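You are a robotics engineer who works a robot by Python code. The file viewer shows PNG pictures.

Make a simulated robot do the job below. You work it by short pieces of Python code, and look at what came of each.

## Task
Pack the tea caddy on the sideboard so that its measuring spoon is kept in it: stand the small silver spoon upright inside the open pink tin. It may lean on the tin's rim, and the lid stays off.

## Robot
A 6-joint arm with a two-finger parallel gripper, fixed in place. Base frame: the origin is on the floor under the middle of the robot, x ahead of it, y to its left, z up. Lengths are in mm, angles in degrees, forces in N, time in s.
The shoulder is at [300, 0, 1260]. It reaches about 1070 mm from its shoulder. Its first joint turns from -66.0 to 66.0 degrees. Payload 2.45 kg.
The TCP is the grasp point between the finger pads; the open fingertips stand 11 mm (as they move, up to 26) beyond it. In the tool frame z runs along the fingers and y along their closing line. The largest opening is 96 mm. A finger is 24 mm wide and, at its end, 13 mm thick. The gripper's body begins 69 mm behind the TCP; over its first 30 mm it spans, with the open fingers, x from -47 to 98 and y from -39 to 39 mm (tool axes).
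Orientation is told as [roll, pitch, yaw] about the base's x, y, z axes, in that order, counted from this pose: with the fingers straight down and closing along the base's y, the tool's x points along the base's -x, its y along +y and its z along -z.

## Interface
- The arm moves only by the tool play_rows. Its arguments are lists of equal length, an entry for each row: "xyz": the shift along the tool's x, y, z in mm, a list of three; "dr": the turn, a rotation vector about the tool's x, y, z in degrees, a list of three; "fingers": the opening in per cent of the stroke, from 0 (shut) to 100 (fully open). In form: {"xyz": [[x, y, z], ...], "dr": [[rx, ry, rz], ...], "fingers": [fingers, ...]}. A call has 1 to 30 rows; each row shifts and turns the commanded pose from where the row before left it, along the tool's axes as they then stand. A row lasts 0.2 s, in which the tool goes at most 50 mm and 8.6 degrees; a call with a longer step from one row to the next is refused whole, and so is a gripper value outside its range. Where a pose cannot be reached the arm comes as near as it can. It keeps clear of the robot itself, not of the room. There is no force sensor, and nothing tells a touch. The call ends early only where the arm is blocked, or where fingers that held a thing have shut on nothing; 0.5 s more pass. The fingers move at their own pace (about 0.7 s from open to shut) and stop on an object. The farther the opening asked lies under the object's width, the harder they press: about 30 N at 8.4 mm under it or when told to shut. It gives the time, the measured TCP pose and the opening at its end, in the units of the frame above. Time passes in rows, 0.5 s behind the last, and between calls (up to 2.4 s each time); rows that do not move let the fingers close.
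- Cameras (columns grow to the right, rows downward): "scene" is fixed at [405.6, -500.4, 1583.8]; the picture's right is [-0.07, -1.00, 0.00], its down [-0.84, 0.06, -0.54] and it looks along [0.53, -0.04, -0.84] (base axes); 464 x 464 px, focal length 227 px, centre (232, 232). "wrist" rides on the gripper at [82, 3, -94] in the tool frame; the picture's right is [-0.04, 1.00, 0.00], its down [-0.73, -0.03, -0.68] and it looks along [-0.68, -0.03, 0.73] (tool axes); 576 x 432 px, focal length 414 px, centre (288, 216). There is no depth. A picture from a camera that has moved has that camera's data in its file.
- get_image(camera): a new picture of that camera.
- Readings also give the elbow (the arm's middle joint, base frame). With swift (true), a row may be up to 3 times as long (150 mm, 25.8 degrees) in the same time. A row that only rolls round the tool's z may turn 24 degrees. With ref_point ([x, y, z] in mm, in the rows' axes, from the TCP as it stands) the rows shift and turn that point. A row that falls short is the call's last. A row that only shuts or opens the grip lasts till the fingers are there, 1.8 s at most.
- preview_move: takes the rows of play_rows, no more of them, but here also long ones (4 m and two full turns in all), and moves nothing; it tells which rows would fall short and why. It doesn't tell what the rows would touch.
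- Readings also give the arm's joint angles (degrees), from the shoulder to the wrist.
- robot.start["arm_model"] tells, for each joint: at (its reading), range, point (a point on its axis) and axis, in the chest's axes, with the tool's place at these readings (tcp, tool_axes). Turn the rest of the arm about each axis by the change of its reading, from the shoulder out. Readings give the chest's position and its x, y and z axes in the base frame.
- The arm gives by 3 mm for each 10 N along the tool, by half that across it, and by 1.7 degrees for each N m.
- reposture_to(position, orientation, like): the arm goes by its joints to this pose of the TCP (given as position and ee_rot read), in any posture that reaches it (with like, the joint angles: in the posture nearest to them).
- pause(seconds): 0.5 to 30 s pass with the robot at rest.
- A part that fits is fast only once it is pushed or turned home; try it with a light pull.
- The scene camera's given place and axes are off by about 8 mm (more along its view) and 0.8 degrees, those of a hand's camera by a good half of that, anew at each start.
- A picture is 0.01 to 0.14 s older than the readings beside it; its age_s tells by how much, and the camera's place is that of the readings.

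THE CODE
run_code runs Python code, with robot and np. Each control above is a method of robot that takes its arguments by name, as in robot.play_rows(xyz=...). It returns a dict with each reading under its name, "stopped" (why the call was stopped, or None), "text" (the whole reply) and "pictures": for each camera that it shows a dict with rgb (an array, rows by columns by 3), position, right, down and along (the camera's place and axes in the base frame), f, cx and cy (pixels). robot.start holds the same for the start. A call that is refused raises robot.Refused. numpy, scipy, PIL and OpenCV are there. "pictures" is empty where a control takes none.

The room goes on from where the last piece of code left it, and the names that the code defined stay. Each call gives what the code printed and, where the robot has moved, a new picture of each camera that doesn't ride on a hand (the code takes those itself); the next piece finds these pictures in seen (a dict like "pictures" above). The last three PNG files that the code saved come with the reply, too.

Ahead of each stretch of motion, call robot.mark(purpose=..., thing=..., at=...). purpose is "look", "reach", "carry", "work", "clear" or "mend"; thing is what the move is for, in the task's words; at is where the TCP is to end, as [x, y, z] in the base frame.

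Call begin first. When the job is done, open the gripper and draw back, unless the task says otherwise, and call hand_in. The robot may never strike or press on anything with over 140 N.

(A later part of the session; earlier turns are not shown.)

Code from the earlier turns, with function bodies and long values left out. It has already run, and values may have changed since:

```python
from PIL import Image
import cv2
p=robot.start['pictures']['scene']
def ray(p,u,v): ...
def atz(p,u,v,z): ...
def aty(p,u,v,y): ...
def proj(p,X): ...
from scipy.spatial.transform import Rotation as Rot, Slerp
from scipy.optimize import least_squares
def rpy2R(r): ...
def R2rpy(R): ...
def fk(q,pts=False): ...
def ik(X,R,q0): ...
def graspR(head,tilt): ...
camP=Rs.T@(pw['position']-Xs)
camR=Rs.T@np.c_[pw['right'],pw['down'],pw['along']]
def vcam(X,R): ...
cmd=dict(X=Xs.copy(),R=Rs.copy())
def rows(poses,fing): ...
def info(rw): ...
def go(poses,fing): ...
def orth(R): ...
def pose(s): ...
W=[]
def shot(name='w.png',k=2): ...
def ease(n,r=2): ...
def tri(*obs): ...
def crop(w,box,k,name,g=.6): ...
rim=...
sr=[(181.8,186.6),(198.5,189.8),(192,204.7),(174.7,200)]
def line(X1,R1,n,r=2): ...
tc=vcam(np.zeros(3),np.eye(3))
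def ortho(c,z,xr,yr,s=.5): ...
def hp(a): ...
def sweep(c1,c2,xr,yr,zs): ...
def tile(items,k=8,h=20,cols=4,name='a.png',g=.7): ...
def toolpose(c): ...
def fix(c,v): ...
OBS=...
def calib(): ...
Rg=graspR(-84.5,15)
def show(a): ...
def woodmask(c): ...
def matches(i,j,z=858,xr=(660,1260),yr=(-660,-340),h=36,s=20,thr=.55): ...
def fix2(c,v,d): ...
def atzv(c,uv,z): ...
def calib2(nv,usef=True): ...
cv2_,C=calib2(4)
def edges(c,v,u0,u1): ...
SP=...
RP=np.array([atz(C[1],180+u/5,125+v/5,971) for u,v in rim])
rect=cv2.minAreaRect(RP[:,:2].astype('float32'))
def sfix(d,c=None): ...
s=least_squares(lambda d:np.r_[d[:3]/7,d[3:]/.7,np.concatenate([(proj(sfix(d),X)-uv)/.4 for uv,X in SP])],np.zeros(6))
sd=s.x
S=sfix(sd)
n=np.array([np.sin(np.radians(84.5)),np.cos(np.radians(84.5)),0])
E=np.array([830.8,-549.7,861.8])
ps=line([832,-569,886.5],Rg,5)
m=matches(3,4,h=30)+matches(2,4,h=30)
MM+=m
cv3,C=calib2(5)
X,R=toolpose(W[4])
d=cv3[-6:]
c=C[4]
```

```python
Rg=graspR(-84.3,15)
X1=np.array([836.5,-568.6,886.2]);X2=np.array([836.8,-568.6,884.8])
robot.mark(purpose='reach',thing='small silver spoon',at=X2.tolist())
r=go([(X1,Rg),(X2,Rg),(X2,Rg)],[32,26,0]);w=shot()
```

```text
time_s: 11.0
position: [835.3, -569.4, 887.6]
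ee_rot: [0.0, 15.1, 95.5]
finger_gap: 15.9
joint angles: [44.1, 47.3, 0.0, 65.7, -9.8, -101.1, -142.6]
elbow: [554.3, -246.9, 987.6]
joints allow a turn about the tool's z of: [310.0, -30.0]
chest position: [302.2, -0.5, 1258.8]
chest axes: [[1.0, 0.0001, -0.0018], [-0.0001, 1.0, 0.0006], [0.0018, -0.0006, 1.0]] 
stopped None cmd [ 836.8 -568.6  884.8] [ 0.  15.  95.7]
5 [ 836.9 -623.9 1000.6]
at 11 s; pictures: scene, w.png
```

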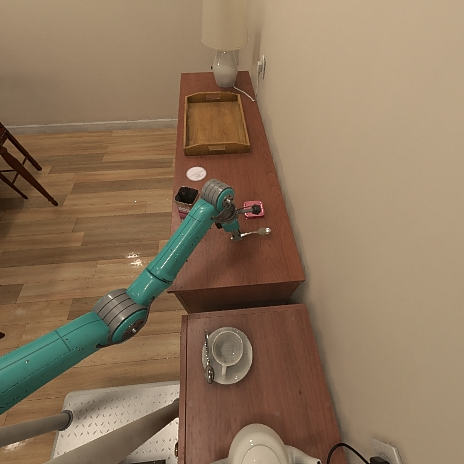

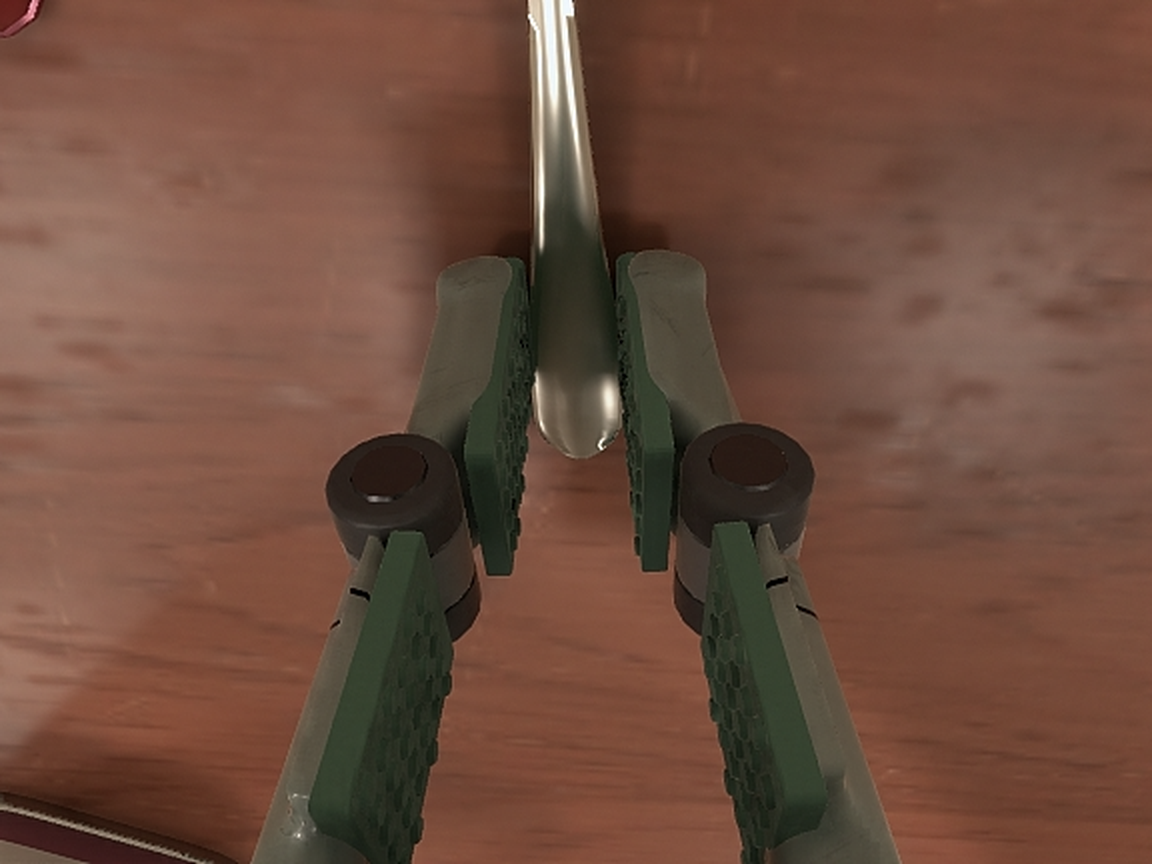

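```python
robot.mark(purpose='carry',thing='small silver spoon',at=[985,-417,1020])
ps=line([838,-566,930],Rg,5)
r=go(ps,0);w=shot()
Image.fromarray(seen['scene']['rgb']).crop((210,185,290,245)).resize((1120,840),Image.BICUBIC).save('b.png')
```

```text
time_s: 11.9
position: [836.6, -568.5, 913.7]
ee_rot: [0.0, 15.2, 95.5]
finger_gap: 0.0
joint angles: [44.0, 48.5, 0.0, 67.3, -10.0, -103.8, -143.0]
elbow: [556.5, -248.4, 992.1]
joints allow a turn about the tool's z of: [310.0, -30.0]
chest position: [302.4, -0.8, 1258.8]
chest axes: [[1.0, 0.0, -0.0019], [0.0, 1.0, 0.0008], [0.0019, -0.0008, 1.0]]
stopped in row 4: the held thing left the tool; the commanded pose is now the measured one 
stopped stopped in row 4: the held thing left the tool; the commanded pose is now the measured one cmd [ 838. -566.  930.] [ 0.  15.  95.7]
6 [ 837.4 -624.5 1026.6]
at 12 s; pictures: scene, w.png, b.png
```

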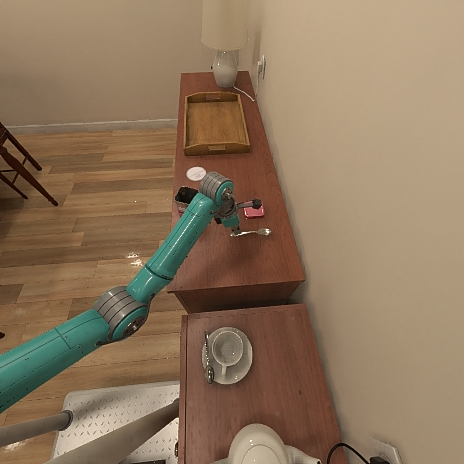

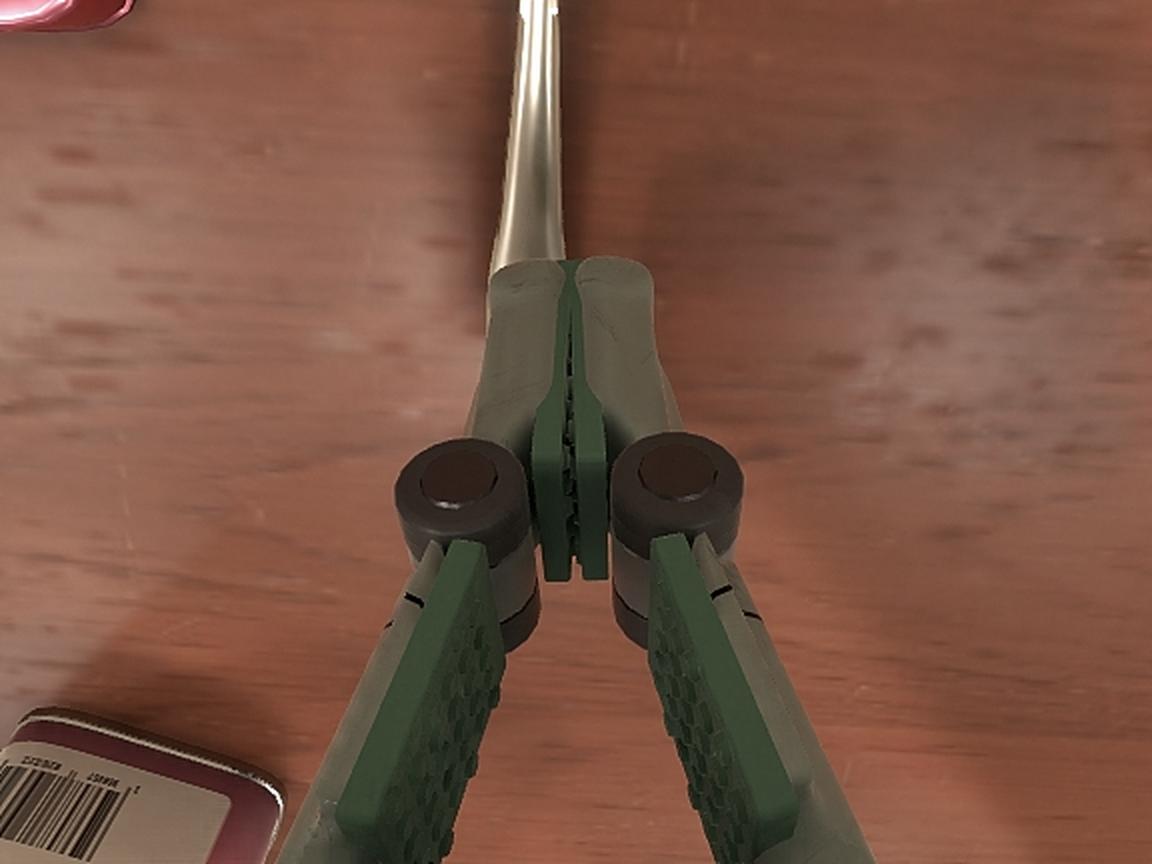

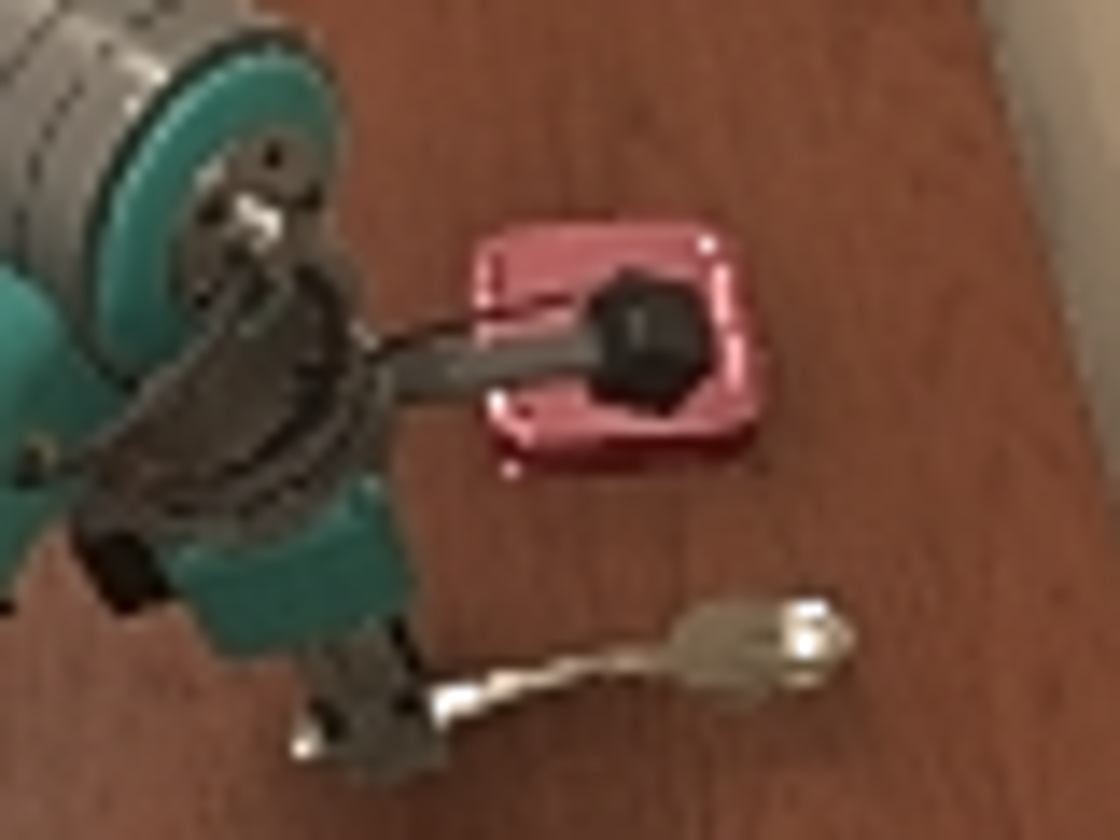

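```python
cv=cv3
for i,j in [(4,5),(3,5),(3,6),(4,6),(2,6)]:
    m=matches(i,j,z=859,h=30);print(i,j,len(m));MM+=m
cv4,C=calib2(7)
def tcp_of(c,v):
    R=np.c_[c['right'],c['down'],c['along']]@(Rot.from_rotvec(np.radians(v[3:6])).as_matrix()@camR).T
    return c['position']-R@(camP+v[:3]),R
for i in range(3,7):
    X,R=tcp_of(C[i],cv4);print(i,X,R2rpy(R),'corner gap',round((X+R@[-12,0,26])[2]-cv4[11],2))
prof=lambda s:np.interp(s,[0,16,31.5,47,62,75,89],[861.5,862,864.2,869.4,874,876.6,875.6])
L=[]
for v in range(122,0,-12):
    l,r_=edges(W[6],v,238,290);X=atz(C[6],(l+r_)/2,v+.5,866);z=prof(-550-X[1])
    A,B=atz(C[6],l,v+.5,z),atz(C[6],r_,v+.5,z);print(v,(A+B)/2,round(np.linalg.norm(A-B),1));L.append((A+B)/2)
L=np.array(L);k=np.polyfit(L[:,1],L[:,0],1);print(-90-np.degrees(np.arctan(k[0])),np.polyval(k,-600))
for t in (30,35):
    q,e=ik(np.array([845,-599,888.]),graspR(-88,t),r['joint angles']);P=fk(q,True)[2];print(q,P[3],P[4],P[5],P[6])
```

```text
4 5 18
3 5 12
3 6 27
4 6 16
2 6 19
[  -3.06    2.3     6.36   -0.17   -0.04   -0.01   12.05   11.47   42.78
    0.63    2.13  859.66 -327.48   -2.32   10.2    22.69   25.19] 
sd [0.48 0.33 0.77 0.1  0.12 0.14 0.18 0.17 0.37 0.23 0.23 1.11 1.18 2.83
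 0.47 0.53 0.51] rms 0.4828891348379909
[[-0.61 -0.21  0.03 -0.12  0.07  0.  ]
 [ 0.44 -0.05  0.39  0.09  0.03 -0.13]
 [-0.42  0.29 -0.09  0.07  0.09  0.11]
 [ 0.84  0.18  0.25  0.08 -0.12 -0.  ]
 [ 0.27 -0.38  0.29 -0.01 -0.06 -0.  ]
 [-0.32 -0.67 -0.31 -0.12  0.07 -0.04]
 [-0.2   0.85 -0.55  0.05 -0.03 -0.02]]
coaster [1184.7 -427.4  850.8] [0.5 0.5]
tray [1300.9 -371.6  856.3] [0.1 0.1]
v1 [ 936.5 -360.5  968.8] [1.6 1.6]
v2 [ 993.5 -392.4  971.8] [0.2 0.2]
lb [ 916.2 -429.9  871.3] [0.1 0.1]
lt [ 916.5 -430.1  945.1] [0.5 0.5]
rc [ 968.9 -446.4  973.3] [0.5 0.5]
end [ 831.  -549.5  863.2] [0.3 0.3]
3 [ 831.2 -561.8  930. ] [-0.2 14.9 95.5] corner gap 42.14
4 [ 827.1 -569.7  888.4] [-0.1 14.9 95.5] corner gap 0.51
5 [ 832.  -569.3  888.4] [ 0.1 15.2 95.7] corner gap 0.49
6 [ 832.9 -568.5  914.1] [-0.  15.3 95.6] corner gap 26.17
122 [ 842.5 -580.9  864.2] 13.3
110 [ 842.3 -585.8  865.7] 11.3
98 [ 842.1 -590.5  867.1] 10.3
86 [ 842.1 -594.9  868.6] 9.5
74 [ 842.  -599.2  869.9] 9.1
62 [ 842.  -603.3  871.1] 8.4
50 [ 841.9 -607.2  872.3] 7.8
38 [ 841.8 -611.   873.5] 7.4
26 [ 841.7 -614.6  874.4] 7.0
14 [ 841.7 -618.1  875.2] 6.5
2 [ 841.8 -621.4  875.9] 6.2
-91.07446660834249 842.0411861516933
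[  42.1   45.5    0.    65.5  -21.1  -89.1 -137.9] [ 556.7 -231.4  977.1] [ 655.2 -320.2  984. ] [ 841.3 -488.3 1079.9] [ 842.5 -523.3 1019.3]
[  41.1   43.4    0.    67.9  -24.8  -86.1 -137. ] [ 552.4 -220.1  964.5] [ 652.4 -307.4  972.1] [ 840.7 -472.  1069.5] [ 842.1 -512.1 1012.2]
at 12 s; pictures: none, as the robot has not moved
```

```python
Xc,Rc=tcp_of(C[6],cv4)
cmd['X']=np.array(r['position']);cmd['R']=rpy2R(r['ee_rot'])
off=cmd['X']-Xc;print(off)
Rg=graspR(-91,33)
Xg=np.array([842.1,-596,890.2])+off
ps=line(Xg+[0,1,17],Rg,6)
print([round((x+R@[-12,0,26])[2],1) for x,R in ps])
rw=rows(ps,30);info(rw)
pv=robot.preview_move(**rw);print(pv['text'])
if 'every row' in pv['text']:
    robot.mark(purpose='mend',thing='small silver spoon',at=Xg.tolist())
    r=go(ps,30);w=shot()
```

```text
[ 3.7  0.  -0.4]
[np.float64(884.7), np.float64(883.3), np.float64(881.6), np.float64(880.1), np.float64(879.0), np.float64(878.5)]
6 max step 6.55930392139891 4.304701245006016
every row is in reach
time_s: 13.5
position: [846.6, -594.4, 905.8]
ee_rot: [-0.1, 33.1, 88.9]
finger_gap: 28.7
joint angles: [40.9, 45.0, 0.0, 68.7, -24.6, -90.9, -135.3]
elbow: [557.1, -226.9, 972.0]
joints allow a turn about the tool's z of: [300.0, -30.0]
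chest position: [302.4, -0.7, 1258.8]
chest axes: [[1.0, 0.0, -0.0019], [0.0, 1.0, 0.0007], [0.0019, -0.0007, 1.0]] 
stopped None cmd [ 845.8 -595.   906.8] [-0. 33. 89.]
7 [ 842.6 -612.6 1030.2]
at 14 s; pictures: scene, w.png
```

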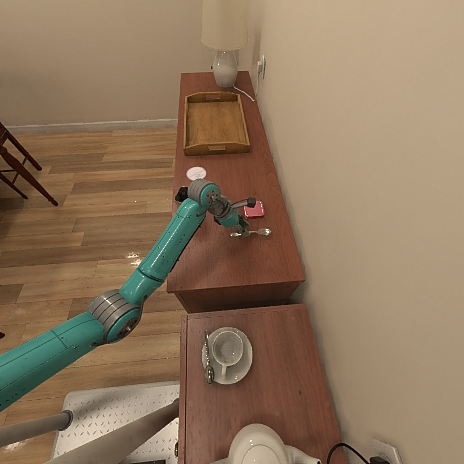

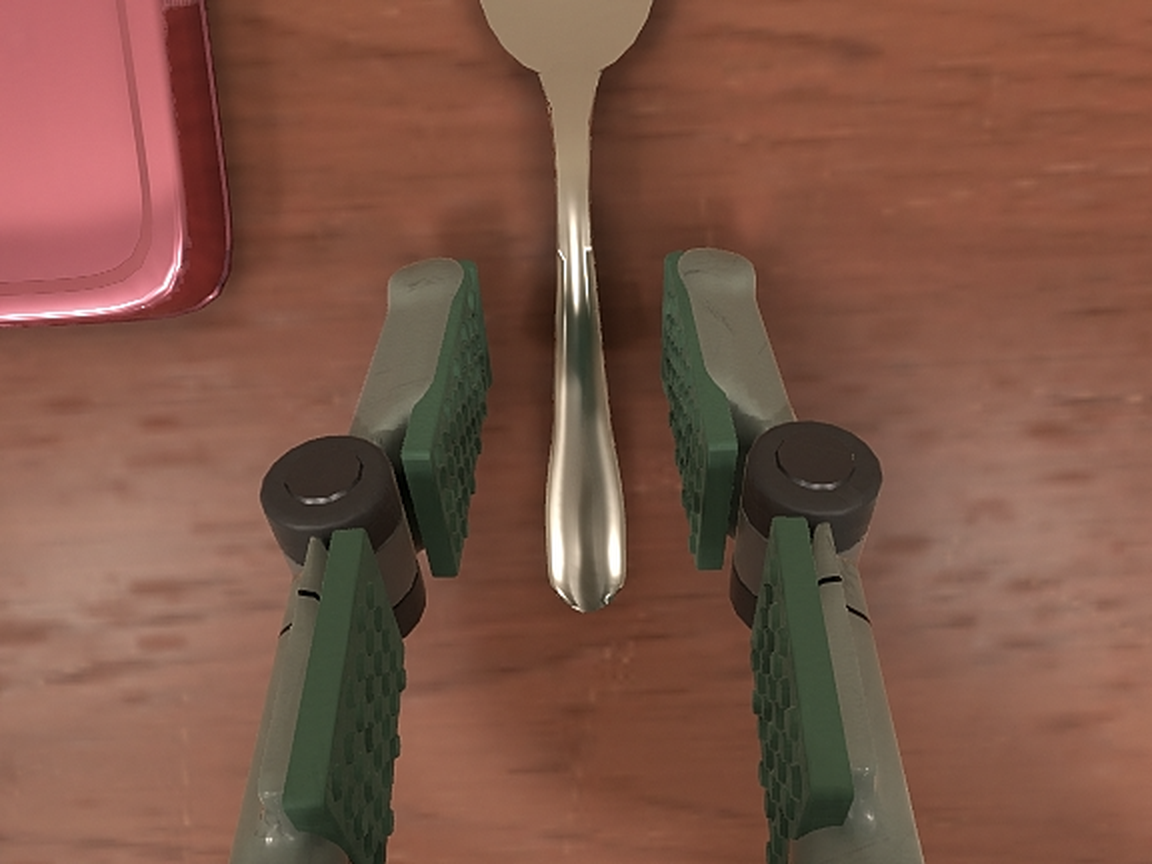

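```python
cv=cv4
for i,j in [(6,7),(3,7),(4,7)]:
    m=matches(i,j,z=859.7,h=30,yr=(-610,-340));print(i,j,len(m));MM+=m
cv5,C=calib2(8)
for i in range(4,8):
    X,R=tcp_of(C[i],cv5);print(i,X,R2rpy(R),'corner',X+R@[-12,0,26],round((X+R@[-12,0,26])[2]-cv5[11],2))
c=C[7];print(atz(c,294.5,306,863),atz(c,290,190,870),atz(c,287.5,125,876),atz(c,285,36,872),atz(c,240,0,871),atz(c,326,0,871))
```

```text
6 7 5
3 7 4
4 7 1
[  -3.11    2.3     6.55   -0.16   -0.05   -0.02   12.04   11.46   42.72
    0.6     2.1   859.53 -327.44   -1.91   10.28   22.76   25.26] 
sd [0.47 0.32 0.74 0.1  0.11 0.14 0.17 0.16 0.36 0.23 0.22 1.09 1.17 2.79
 0.47 0.53 0.51] rms 0.47952205902796075
[[-0.61 -0.19  0.03 -0.12  0.06  0.01]
 [ 0.49 -0.04  0.38  0.1   0.02 -0.13]
 [-0.36  0.31 -0.13  0.07  0.07  0.09]
 [ 0.99  0.22  0.21  0.09 -0.14 -0.02]
 [ 0.42 -0.32  0.26 -0.   -0.07 -0.02]
 [-0.19 -0.61 -0.32 -0.12  0.05 -0.06]
 [-0.06  0.91 -0.58  0.05 -0.04 -0.04]
 [-0.68 -0.27  0.15 -0.05  0.11  0.08]]
coaster [1185.  -427.3  850.6] [0.5 0.5]
tray [1301.2 -371.4  856.2] [0.1 0.1]
v1 [ 936.7 -360.5  968.7] [1.6 1.6]
v2 [ 993.7 -392.3  971.7] [0.2 0.2]
lb [ 916.3 -429.9  871.2] [0.1 0.1]
lt [ 916.7 -430.1  945. ] [0.5 0.5]
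rc [ 969.  -446.4  973.1] [0.5 0.5]
end [ 831.2 -549.4  863. ] [0.3 0.3]
4 [ 827.3 -569.7  888.4] [-0.2 14.9 95.5] corner [ 826.9 -564.8  860.1] 0.61
5 [ 832.2 -569.3  888.4] [ 0.1 15.2 95.6] corner [ 831.7 -564.5  860.1] 0.61
6 [ 833.1 -568.5  914. ] [-0.  15.3 95.6] corner [ 832.6 -563.8  885.8] 26.27
7 [ 843.2 -594.4  906.8] [ 0.  33.  89.1] corner [ 843.1 -598.5  878.5] 18.97
[ 843.3 -548.7  863. ] [ 842.7 -597.1  870. ] [ 842.3 -620.4  876. ] [ 841.7 -650.7  872. ] [ 856.6 -663.4  871. ] [ 827.1 -661.7  871. ]
at 14 s; pictures: none, as the robot has not moved
```

```python
Xg=cmd['X']+[-0.4,-1.5,-17.3]
ps=line(Xg,Rg,3)+[(Xg,Rg)]
robot.mark(purpose='mend',thing='small silver spoon',at=Xg.tolist())
r=go(ps,[30,26,22,0]);w=shot()
```

```text
time_s: 14.9
position: [846.0, -597.0, 890.1]
ee_rot: [0.1, 32.8, 88.9]
finger_gap: 9.7
joint angles: [41.1, 44.6, 0.0, 66.9, -24.5, -89.0, -134.6]
elbow: [559.0, -226.9, 972.3]
joints allow a turn about the tool's z of: [300.0, -30.0]
chest position: [302.4, -0.7, 1258.8]
chest axes: [[1.0, 0.0, -0.0019], [0.0, 1.0, 0.0007], [0.0019, -0.0007, 1.0]] 
stopped None cmd [ 845.4 -596.5  889.5] [-0. 33. 89.]
8 [ 841.2 -615.8 1012.4]
at 15 s; pictures: scene, w.png
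```

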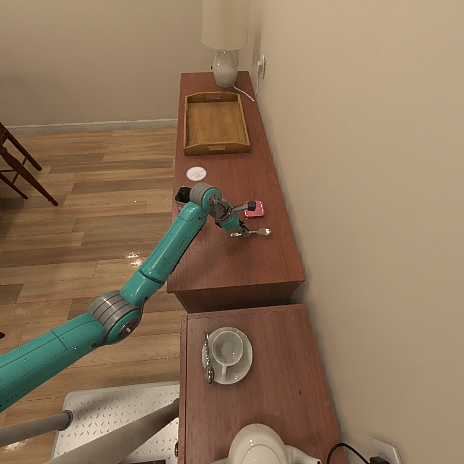

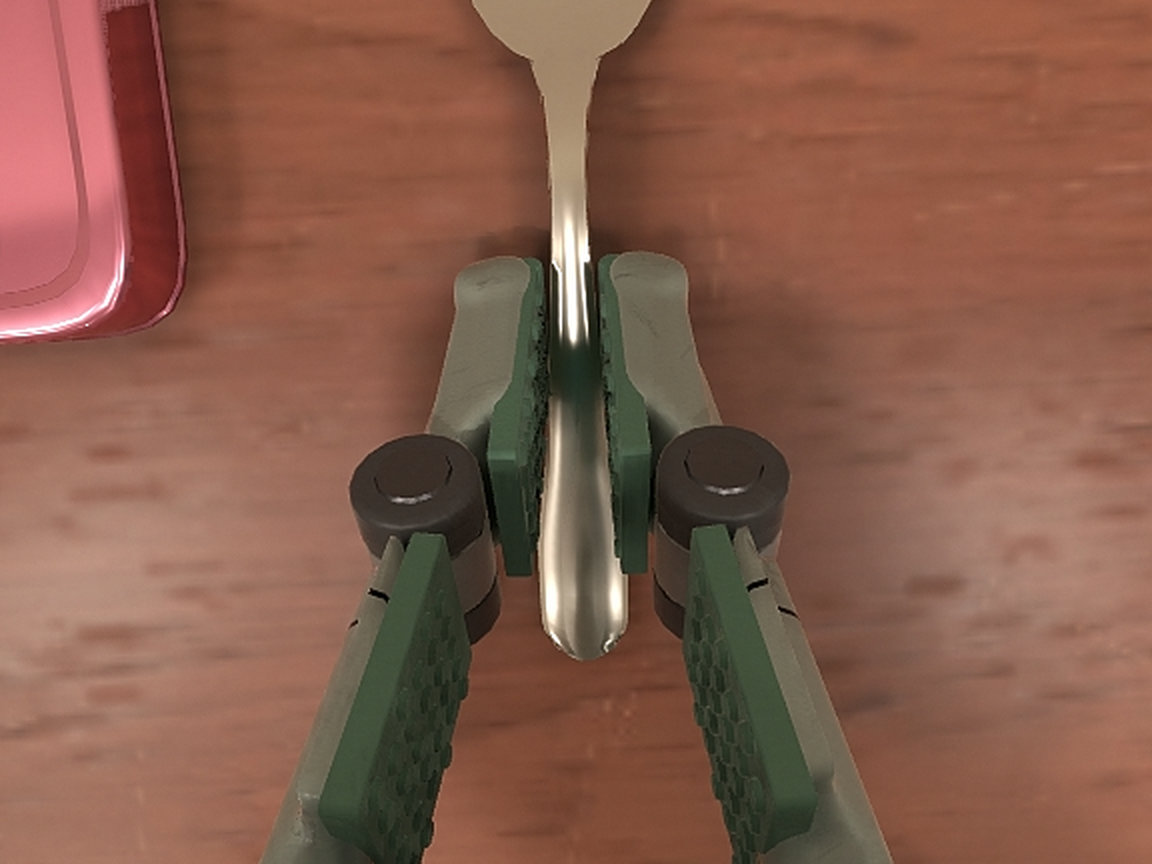

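```python
robot.mark(purpose='carry',thing='small silver spoon',at=[965,-408,988])
ps=line(Xg+[1,4,40],Rg,5)
r=go(ps,0);w=shot()
Image.fromarray(seen['scene']['rgb']).crop((210,185,290,245)).resize((1120,840),Image.BICUBIC).save('b.png')
```

```text
time_s: 16.2
position: [847.0, -592.1, 930.2]
ee_rot: [0.1, 32.8, 88.9]
finger_gap: 9.7
joint angles: [40.8, 46.2, 0.0, 69.9, -24.7, -93.3, -136.2]
elbow: [564.8, -230.2, 982.7]
joints allow a turn about the tool's z of: [300.0, -30.0]
chest position: [302.4, -0.7, 1258.8]
chest axes: [[1.0, 0.0, -0.0019], [0.0, 1.0, 0.0007], [0.0019, -0.0007, 1.0]] 
stopped None cmd [ 846.4 -592.5  929.5] [ 0. 33. 89.]
9 [ 841.7 -610.4 1053.4]
at 16 s; pictures: scene, w.png, b.png
```

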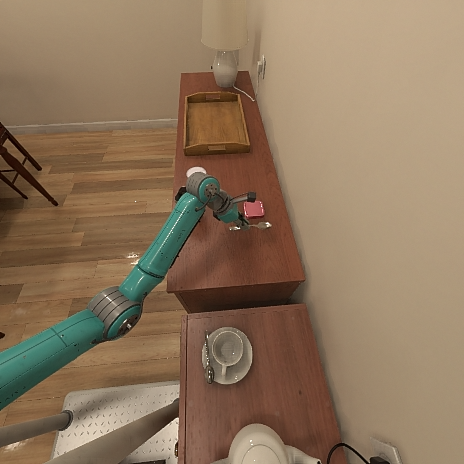

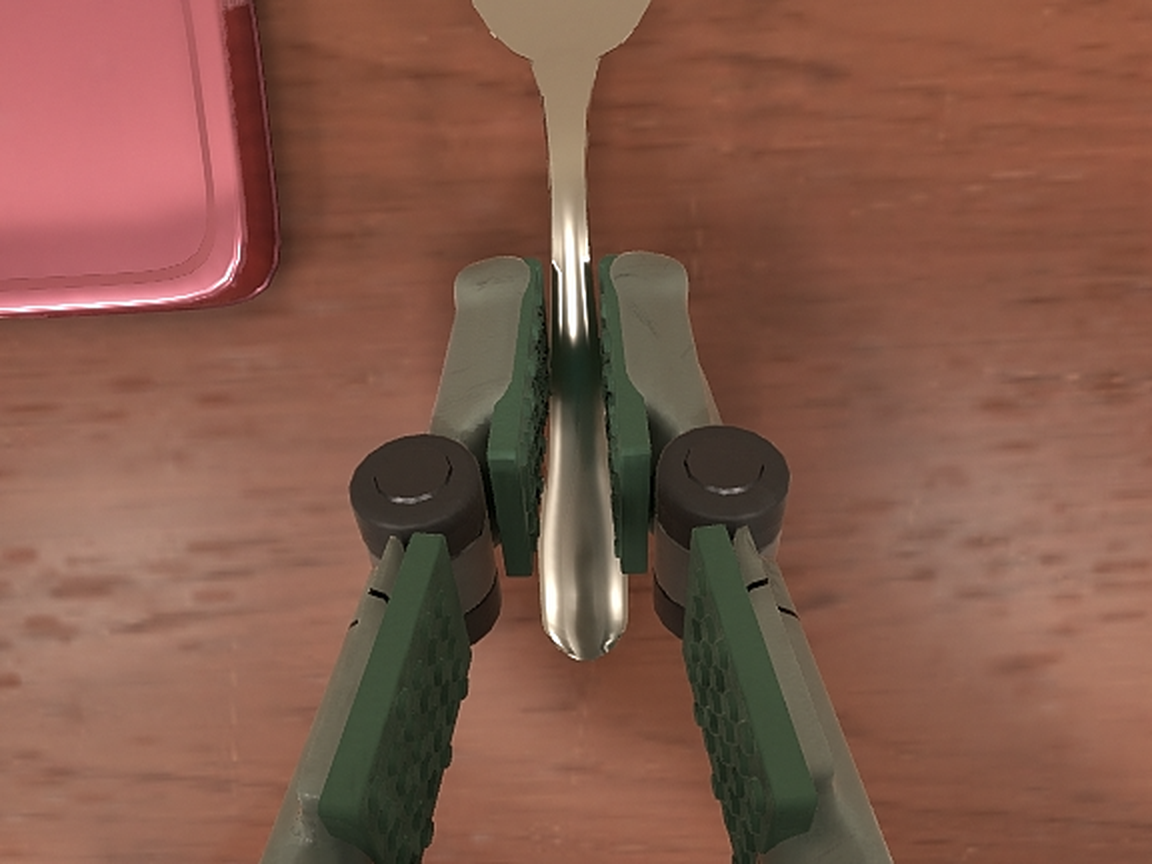

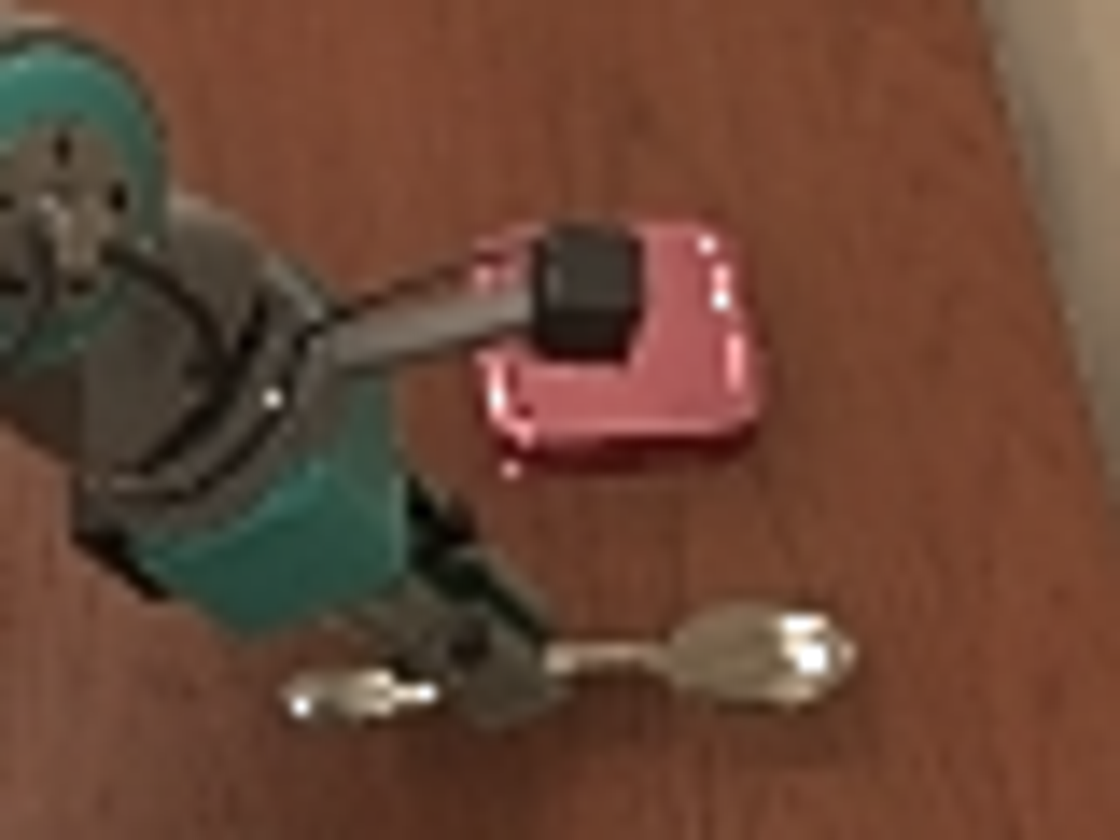

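```python
RD=[([964.9,-354.6,1081.3],[-30.6,10.8,66.6]),([897.3,-451.6,1071.4],[-20.5,25,82]),([857,-549.9,1007.9],[-3.9,21.4,93.1]),([835.5,-561.4,930.3],[-.2,14.8,95.5]),([830,-569.3,888.2],[-.2,14.6,95.7]),([835.3,-569.4,887.6],[0,15.1,95.5]),([836.6,-568.5,913.7],[0,15.2,95.5]),([846.6,-594.4,905.8],[-.1,33.1,88.9]),([846,-597,890.1],[.1,32.8,88.9]),([847,-592.1,930.2],[.1,32.8,88.9])]
cp=np.array([rpy2R(e).T@(c['position']-x) for (x,e),c in zip(RD,W)]);print(cp.mean(0),cp.std(0),camP)
cr=Rot.from_matrix([rpy2R(e).T@np.c_[c['right'],c['down'],c['along']] for (x,e),c in zip(RD,W)]).mean().as_matrix()
print(np.degrees(Rot.from_matrix(cr@camR.T).as_rotvec())*10)
camP=np.array([82,3,-94.]);camR=cr;tc=vcam(np.zeros(3),np.eye(3))
OBS['tea']=[(0,398,33),(1,261,217)]
cv6,C=calib2(8);cv=cv6
for z in (970,972,974):
    RP=np.array([atz(C[1],180+u/5,125+v/5,z) for u,v in rim]);print(z,cv2.minAreaRect(RP[:,:2].astype('float32')))
print('base',np.array([atz(C[1],180+u/5,125+v/5,861) for u,v in [(550,74),(600,78),(870,183),(915,225),(930,275),(810,550)]])[:,:2].T)
print('base6',np.array([atz(C[6],u/2,v/2,861) for u,v in [(36,709),(80,711),(265,768),(283,790)]])[:,:2].T)
crop(W[1],(250,170,340,260),10,'a.png',.4)
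```

```text
[ 82.6   4.2 -93.5] [0.5 0.9 0.8] [ 82.9   1.  -93.5]
[-0.4  0.7 -0.1]
[  -2.31    0.33    7.11   -0.12   -0.12    0.     12.03   11.45   42.71
    0.58    2.08  859.51 -327.88   -0.92   10.26   22.72   25.22] 
sd [0.47 0.32 0.74 0.1  0.11 0.14 0.17 0.16 0.36 0.23 0.22 1.09 1.17 2.78
 0.47 0.53 0.51] rms 0.4774387740076449
[[-0.41 -0.03 -0.05 -0.06  0.05  0.04]
 [ 0.39 -0.06  0.25  0.09  0.01 -0.14]
 [-0.43  0.18 -0.18  0.06  0.07  0.1 ]
 [ 0.96  0.15  0.32  0.08 -0.13 -0.01]
 [ 0.41 -0.33  0.35 -0.01 -0.07 -0.02]
 [-0.21 -0.63 -0.26 -0.12  0.05 -0.06]
 [-0.07  0.86 -0.49  0.04 -0.03 -0.03]
 [-0.65 -0.14  0.06 -0.04  0.11  0.07]]
coaster [1188.  -427.8  850.4] [0.4 0.4]
tray [1305.1 -371.5  855.8] [0. 0.]
v1 [ 938.6 -361.3  969.3] [1.6 1.6]
v2 [ 995.7 -393.1  972.3] [0.2 0.2]
lb [ 918.5 -430.4  871.1] [0.2 0.2]
lt [ 918.8 -430.7  944.9] [0.5 0.5]
rc [ 971.3 -447.   973.1] [0.4 0.4]
end [ 833.3 -550.1  863. ] [0.3 0.3]
tea [ 990.7 -386.9  876.6] [0.8 0.8]
970 ((954.7175903320312, -403.517822265625), (74.74530029296875, 72.8981704711914), 67.49958801269531)
972 ((953.7930908203125, -404.3211975097656), (74.02365112304688, 72.1943130493164), 67.49961853027344)
974 ((952.8682861328125, -405.1243591308594), (73.30197143554688, 71.4905014038086), 67.4995346069336)
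base [[ 970.   961.6  918.1  911.   908.4  926.6]
 [-448.9 -448.4 -433.  -426.7 -419.  -372.1]]
base6 [[ 970.9  959.4  912.9  908.9]
 [-449.3 -449.3 -430.9 -422.4]]
at 16 s; pictures: a.png
```

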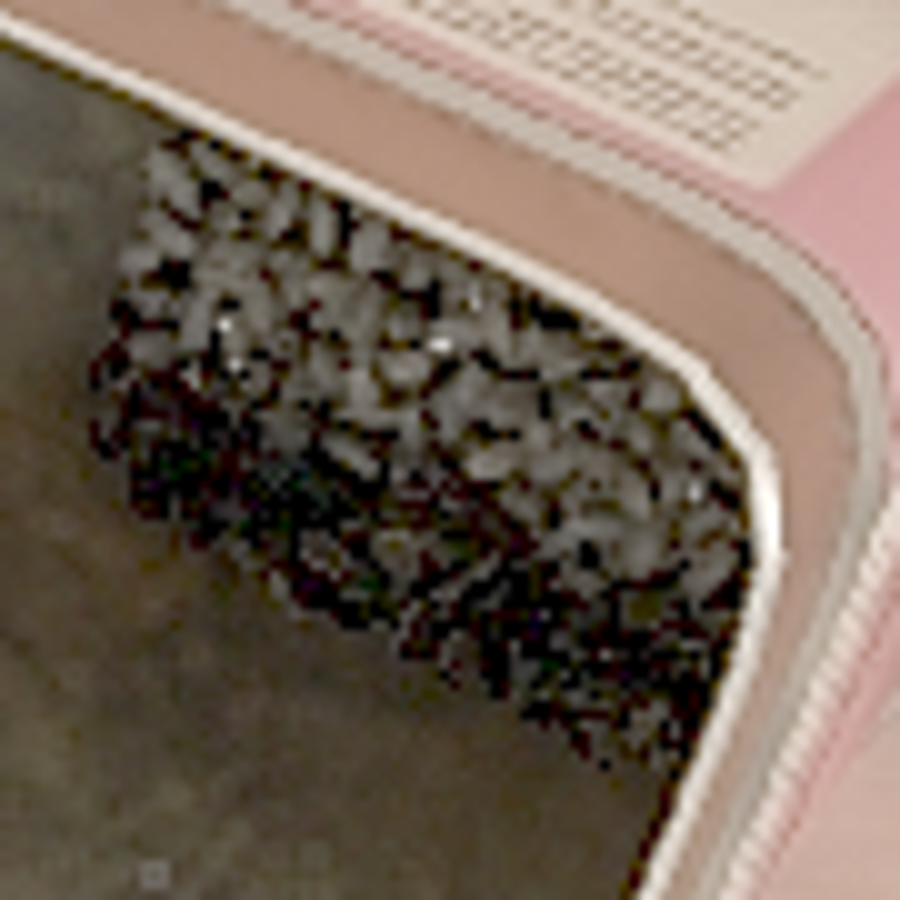

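```python
TIN=np.array([953.8,-404.3]);H=np.array([np.cos(np.radians(-22.5)),np.sin(np.radians(-22.5)),0]);UP=np.array([0,0,1.])
TIP=np.array([78.7,0,75.]);END=np.array([-54.3,0,-3.3])
def finR(pitch):
    t=np.radians(pitch);z=H*np.cos(t)-UP*np.sin(t);x=-H*np.sin(t)-UP*np.cos(t);return np.c_[x,np.cross(z,x),z]
def finX(u,z,R): return np.r_[TIN,z]+H*u-R@TIP
Rf=finR(38.5)
Xa=finX(4,995,Rf);Xf=finX(12,877,Rf)
qs,_=ik(cmd['X'],cmd['R'],r['joint angles'])
qa,e=ik(Xa,Rf,[33,30,0,95,0,-80,0]);qf,e=ik(Xf,Rf,qa)
print(qs,qa,qf,Xa,Xf,fk(qf,True)[2][3:6],sep='\n')
def carry(s):
    q=qs+(qa-qs)*s;R=orth(fk(q)[1])
    P0=cmd['X'];P1=P0+[5,15,95];P2=Xa+[-35,-55,5];X=(1-s)**3*P0+3*s*(1-s)**2*P1+3*s*s*(1-s)*P2+s**3*Xa
    return X,R
ps=[carry(s) for s in ease(22,3)];ps[-1]=(Xa,Rf)
def dtin(P):
    d=np.linalg.norm(P[:2]-TIN)-47;return np.hypot(max(d,0),max(P[2]-972,0))
q=qs
for X,R in ps:
    q,e=ik(X,R,q);P=fk(q,True)[2]
    body=[X+R@[a,b,c] for a in(-47,25,105) for b in(-50,50) for c in(-69,-110,-150)]
    print(X,'tip',X+R@TIP,round(dtin(X+R@TIP)),'body',round(min(map(dtin,body))),round(min(b[2] for b in body)),q[[0,4,5,6]],P[3],P[4])
rw=rows(ps,0);info(rw);print(robot.preview_move(**rw)['text'])
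```

```text
[  40.7   46.3    0.    69.2  -24.8  -92.7 -136. ]
[ 34.6  41.    0.  102.    9.4 -92.1  -7.2]
[ 34.4  31.9   0.   97.6   9.5 -78.8  -9.3]
[ 948.5 -402.1 1103.3]
[ 955.9 -405.2  985.3]
[array([ 522.7, -152.1,  903.8]), array([ 624.8, -221.8,  952.5]), array([ 795.7, -338.9, 1123.2])]
[ 846.7 -591.7  933.7] tip [ 843.  -698.5  913.5] 267 body 66 965 [  40.8  -24.2  -93.  -134.4] [ 564.6 -228.1  981.8] [ 664.2 -314.  1000.9]
[ 847.4 -589.9  942. ] tip [ 840.2 -696.3  921.1] 266 body 72 971 [  41.   -23.1  -93.4 -131.1] [ 563.5 -228.4  980.9] [ 662.4 -314.2 1003.4]
[ 849.  -586.2  954.4] tip [ 836.6 -691.8  931.7] 263 body 81 980 [  41.1  -21.4  -94.1 -126.1] [ 562.2 -228.5  979.8] [ 660.2 -314.  1007.1]
[ 851.6 -580.5  968.5] tip [ 833.5 -684.6  942.9] 258 body 87 991 [  41.2  -19.5  -95.  -120.1] [ 561.2 -228.3  978.7] [ 658.1 -313.1 1011.5]
[ 855.  -573.5  982.2] tip [ 831.7 -675.5  952.7] 250 body 97 1003 [  41.2  -17.5  -95.8 -113.9] [ 560.7 -227.7  977.8] [ 656.6 -311.5 1015.7]
[ 859.  -565.4  995.6] tip [ 831.2 -664.7  961.2] 241 body 105 1015 [  41.1  -15.7  -96.6 -107.5] [ 560.7 -226.7  977. ] [ 655.6 -309.3 1019.8]
[ 863.5 -556.2 1008.5] tip [ 832.1 -652.3  968.5] 229 body 100 1028 [  40.8  -13.8  -97.3 -100.9] [ 561.2 -225.4  976.3] [ 655.1 -306.5 1023.7]
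[ 868.6 -546.2 1020.8] tip [ 834.4 -638.5  974.7] 216 body 98 1042 [ 40.5 -12.  -97.9 -94.3] [ 561.9 -223.7  975.7] [ 655.  -303.2 1027.4]
[ 874.1 -535.5 1032.5] tip [ 838.  -623.4  979.8] 201 body 100 1055 [ 40.2 -10.2 -98.4 -87.5] [ 562.9 -221.6  975. ] [ 655.1 -299.4 1030.7]
[ 880.  -524.1 1043.6] tip [ 843.1 -607.2  983.9] 184 body 105 1069 [ 39.7  -8.5 -98.8 -80.6] [ 564.1 -219.3  974.3] [ 655.6 -295.2 1033.7]
[ 886.2 -512.3 1053.9] tip [ 849.5 -589.9  987.3] 167 body 115 1069 [ 39.3  -6.8 -99.1 -73.7] [ 565.4 -216.6  973.5] [ 656.2 -290.7 1036.2]
[ 892.7 -500.2 1063.4] tip [ 857.2 -571.9  989.8] 148 body 126 1067 [ 38.7  -5.1 -99.2 -66.7] [ 566.8 -213.7  972.5] [ 656.9 -285.9 1038.2]
[ 899.3 -487.9 1072.1] tip [ 866.1 -553.2  991.8] 127 body 138 1066 [ 38.2  -3.4 -99.1 -59.6] [ 568.1 -210.5  971.4] [ 657.7 -281.  1039.7]
[ 906.  -475.5 1079.9] tip [ 876.  -534.   993.3] 106 body 138 1065 [ 37.6  -1.8 -98.9 -52.6] [ 569.2 -207.2  970. ] [ 658.3 -275.8 1040.6]
[ 912.8 -463.3 1086.6] tip [ 886.9 -514.4  994.3] 85 body 139 1063 [ 37.1  -0.2 -98.5 -45.6] [ 570.1 -203.6  968.3] [ 658.9 -270.6 1040.8]
[ 919.5 -451.3 1092.4] tip [ 898.4 -494.8  995. ] 63 body 141 1063 [ 36.5   1.5 -97.8 -38.6] [ 570.6 -199.9  966.2] [ 659.2 -265.5 1040.3]
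[ 926.1 -439.6 1097. ] tip [ 910.6 -475.1  995.4] 43 body 133 1062 [ 36.    3.1 -97.  -31.8] [ 570.7 -196.2  963.7] [ 659.3 -260.4 1039.1]
[ 932.5 -428.5 1100.4] tip [ 923.1 -455.7  995.5] 27 body 128 1062 [ 35.5   4.7 -96.  -25. ] [ 570.2 -192.4  960.8] [ 658.9 -255.6 1037. ]
[ 938.7 -418.1 1102.6] tip [ 935.9 -436.7  995.5] 24 body 126 1063 [ 35.1   6.4 -94.7 -18.3] [ 569.1 -188.7  957.5] [ 658. -251. 1034.]
[ 943.7 -409.8 1103.4] tip [ 946.8 -421.   995.3] 23 body 126 1063 [ 34.8   7.9 -93.5 -12.7] [ 567.6 -185.5  954.2] [ 656.9 -247.4 1030.8]
[ 947.  -404.6 1103.4] tip [ 953.9 -410.8  995.1] 23 body 127 1064 [ 34.6   8.9 -92.6  -9. ] [ 566.3 -183.5  951.9] [ 655.8 -245.2 1028.3]
[ 948.5 -402.1 1103.3] tip [ 957.5 -405.8  995. ] 23 body 127 1064 [ 34.6   9.4 -92.1  -7.2] [ 565.6 -182.5  950.6] [ 655.3 -244.2 1026.9]
22 max step 16.91202752768127 7.19755886980964
every row is in reach
at 16 s; pictures: scene
```

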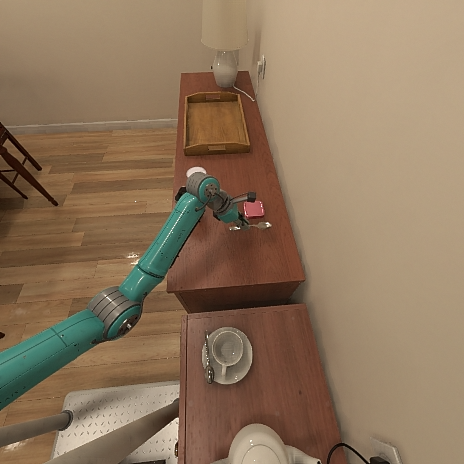

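```python
robot.mark(purpose='carry',thing='small silver spoon',at=Xf.tolist())
r=go(ps,0);w=shot()
def scenecrop(box=(140,140,240,240),k=10,pts=(),name='b.png'):
    a=np.array(Image.fromarray(robot.get_image(camera='scene')['pictures']['scene']['rgb']).crop(box).resize(((box[2]-box[0])*k,(box[3]-box[1])*k),Image.BICUBIC))
    for P in pts:
        u,v=proj(S,np.array(P)-[2.2,-.8,0]);cv2.circle(a,(int((u-box[0])*k),int((v-box[1])*k)),4,(255,255,0),-1)
    Image.fromarray(a).save(name)
scenecrop(pts=[cmd['X']+cmd['R']@TIP,np.r_[TIN,972]])
```

```text
time_s: 21.1
position: [946.4, -400.3, 1103.5]
ee_rot: [-0.4, -51.4, -22.1]
finger_gap: 9.7
joint angles: [34.6, 40.8, 0.0, 102.9, 9.4, -92.8, -7.3]
elbow: [565.7, -182.7, 948.4]
joints allow a turn about the tool's z of: [180.0, -160.0]
chest position: [302.4, -0.4, 1258.8]
chest axes: [[1.0, 0.0, -0.0019], [0.0, 1.0, 0.0005], [0.0019, -0.0005, 1.0]] 
stopped None cmd [ 948.5 -402.1 1103.3] [  0.  -51.5 -22.5]
10 [ 832.8 -350.8 1098.5]
at 21 s; pictures: scene, w.png, b.png
```

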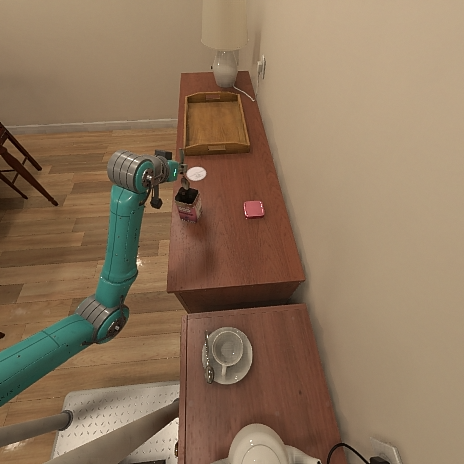

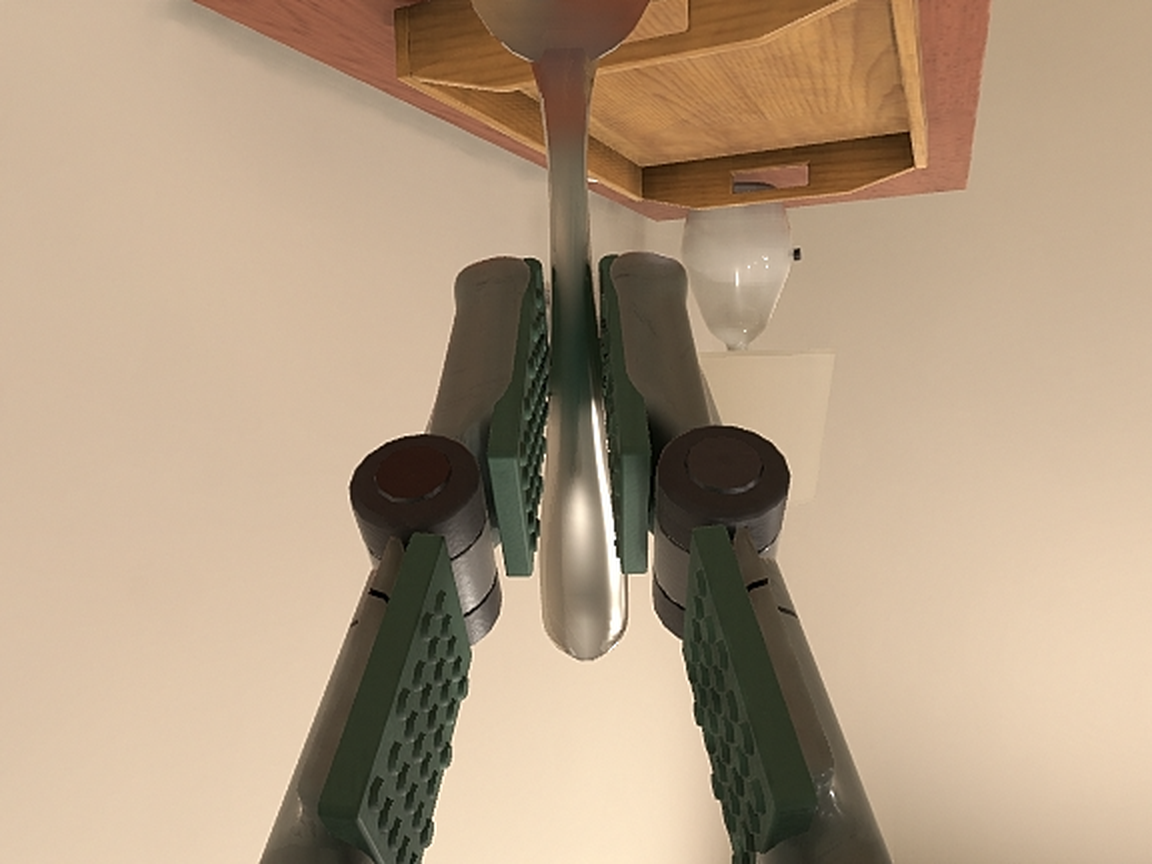

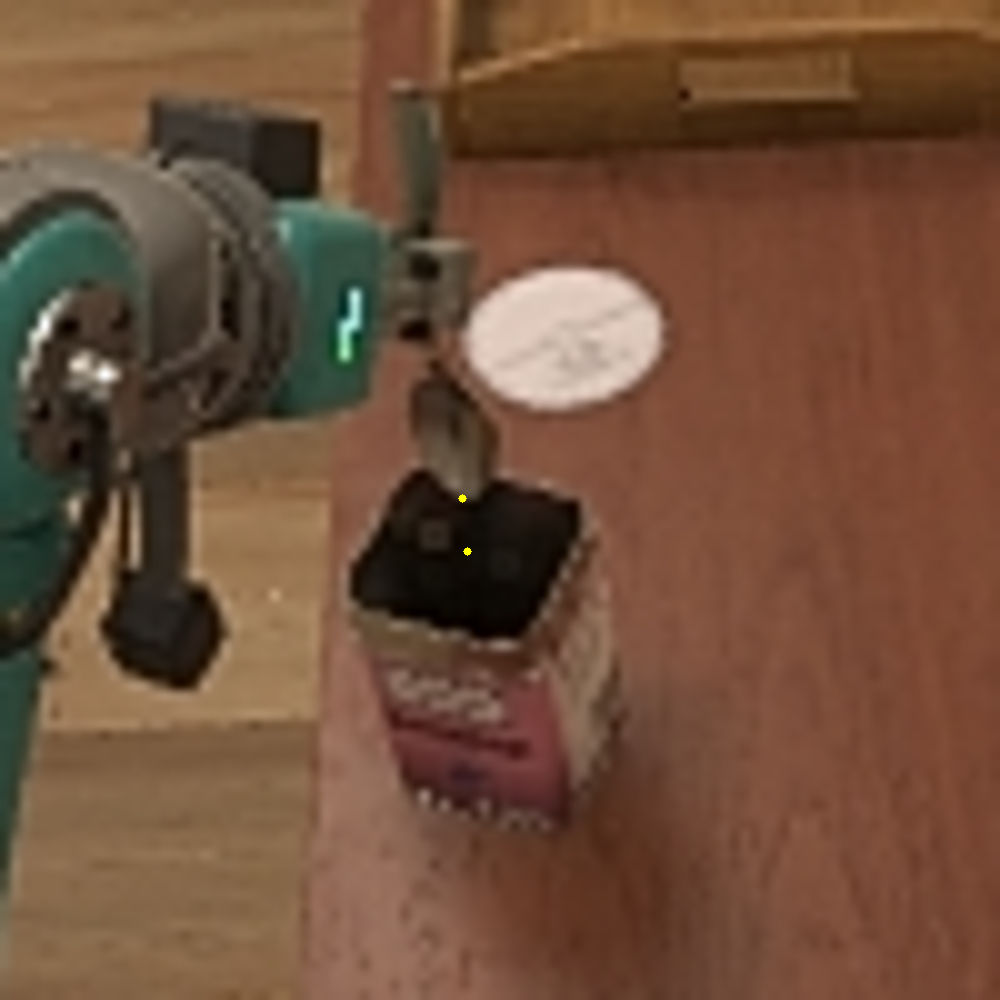

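```python
robot.mark(purpose='carry',thing='small silver spoon',at=Xf.tolist())
ps=line(finX(10,898,Rf),Rf,7)
r=go(ps,0);w=shot()
RP=np.array([atz(C[1],180+u/5,125+v/5,972) for u,v in rim])
def overlay(w,pts):
    c=fix(w,cv);a=np.array(Image.fromarray(w['rgb']).resize((1152,864),Image.LANCZOS))
    for u,v in proj(c,pts):cv2.circle(a,(int(2*u),int(2*v)),3,(0,255,255),-1)
    Image.fromarray(a).save('w.png')
overlay(w,RP)
scenecrop(pts=[np.r_[TIN,972]])
```

```text
time_s: 22.9
position: [952.9, -404.8, 1005.9]
ee_rot: [-0.2, -51.7, -22.3]
finger_gap: 9.7
joint angles: [34.7, 32.9, 0.0, 99.7, 9.7, -81.5, -9.2]
elbow: [528.7, -156.4, 907.7]
joints allow a turn about the tool's z of: [180.0, -160.0]
chest position: [302.4, -0.4, 1258.8]
chest axes: [[1.0, 0.0, -0.0019], [0.0, 1.0, 0.0005], [0.0019, -0.0005, 1.0]] 
stopped None cmd [ 954.1 -404.4 1006.3] [  0.  -51.5 -22.5]
11 [ 836.9 -354.8  999. ]
at 23 s; pictures: scene, w.png, b.png
```

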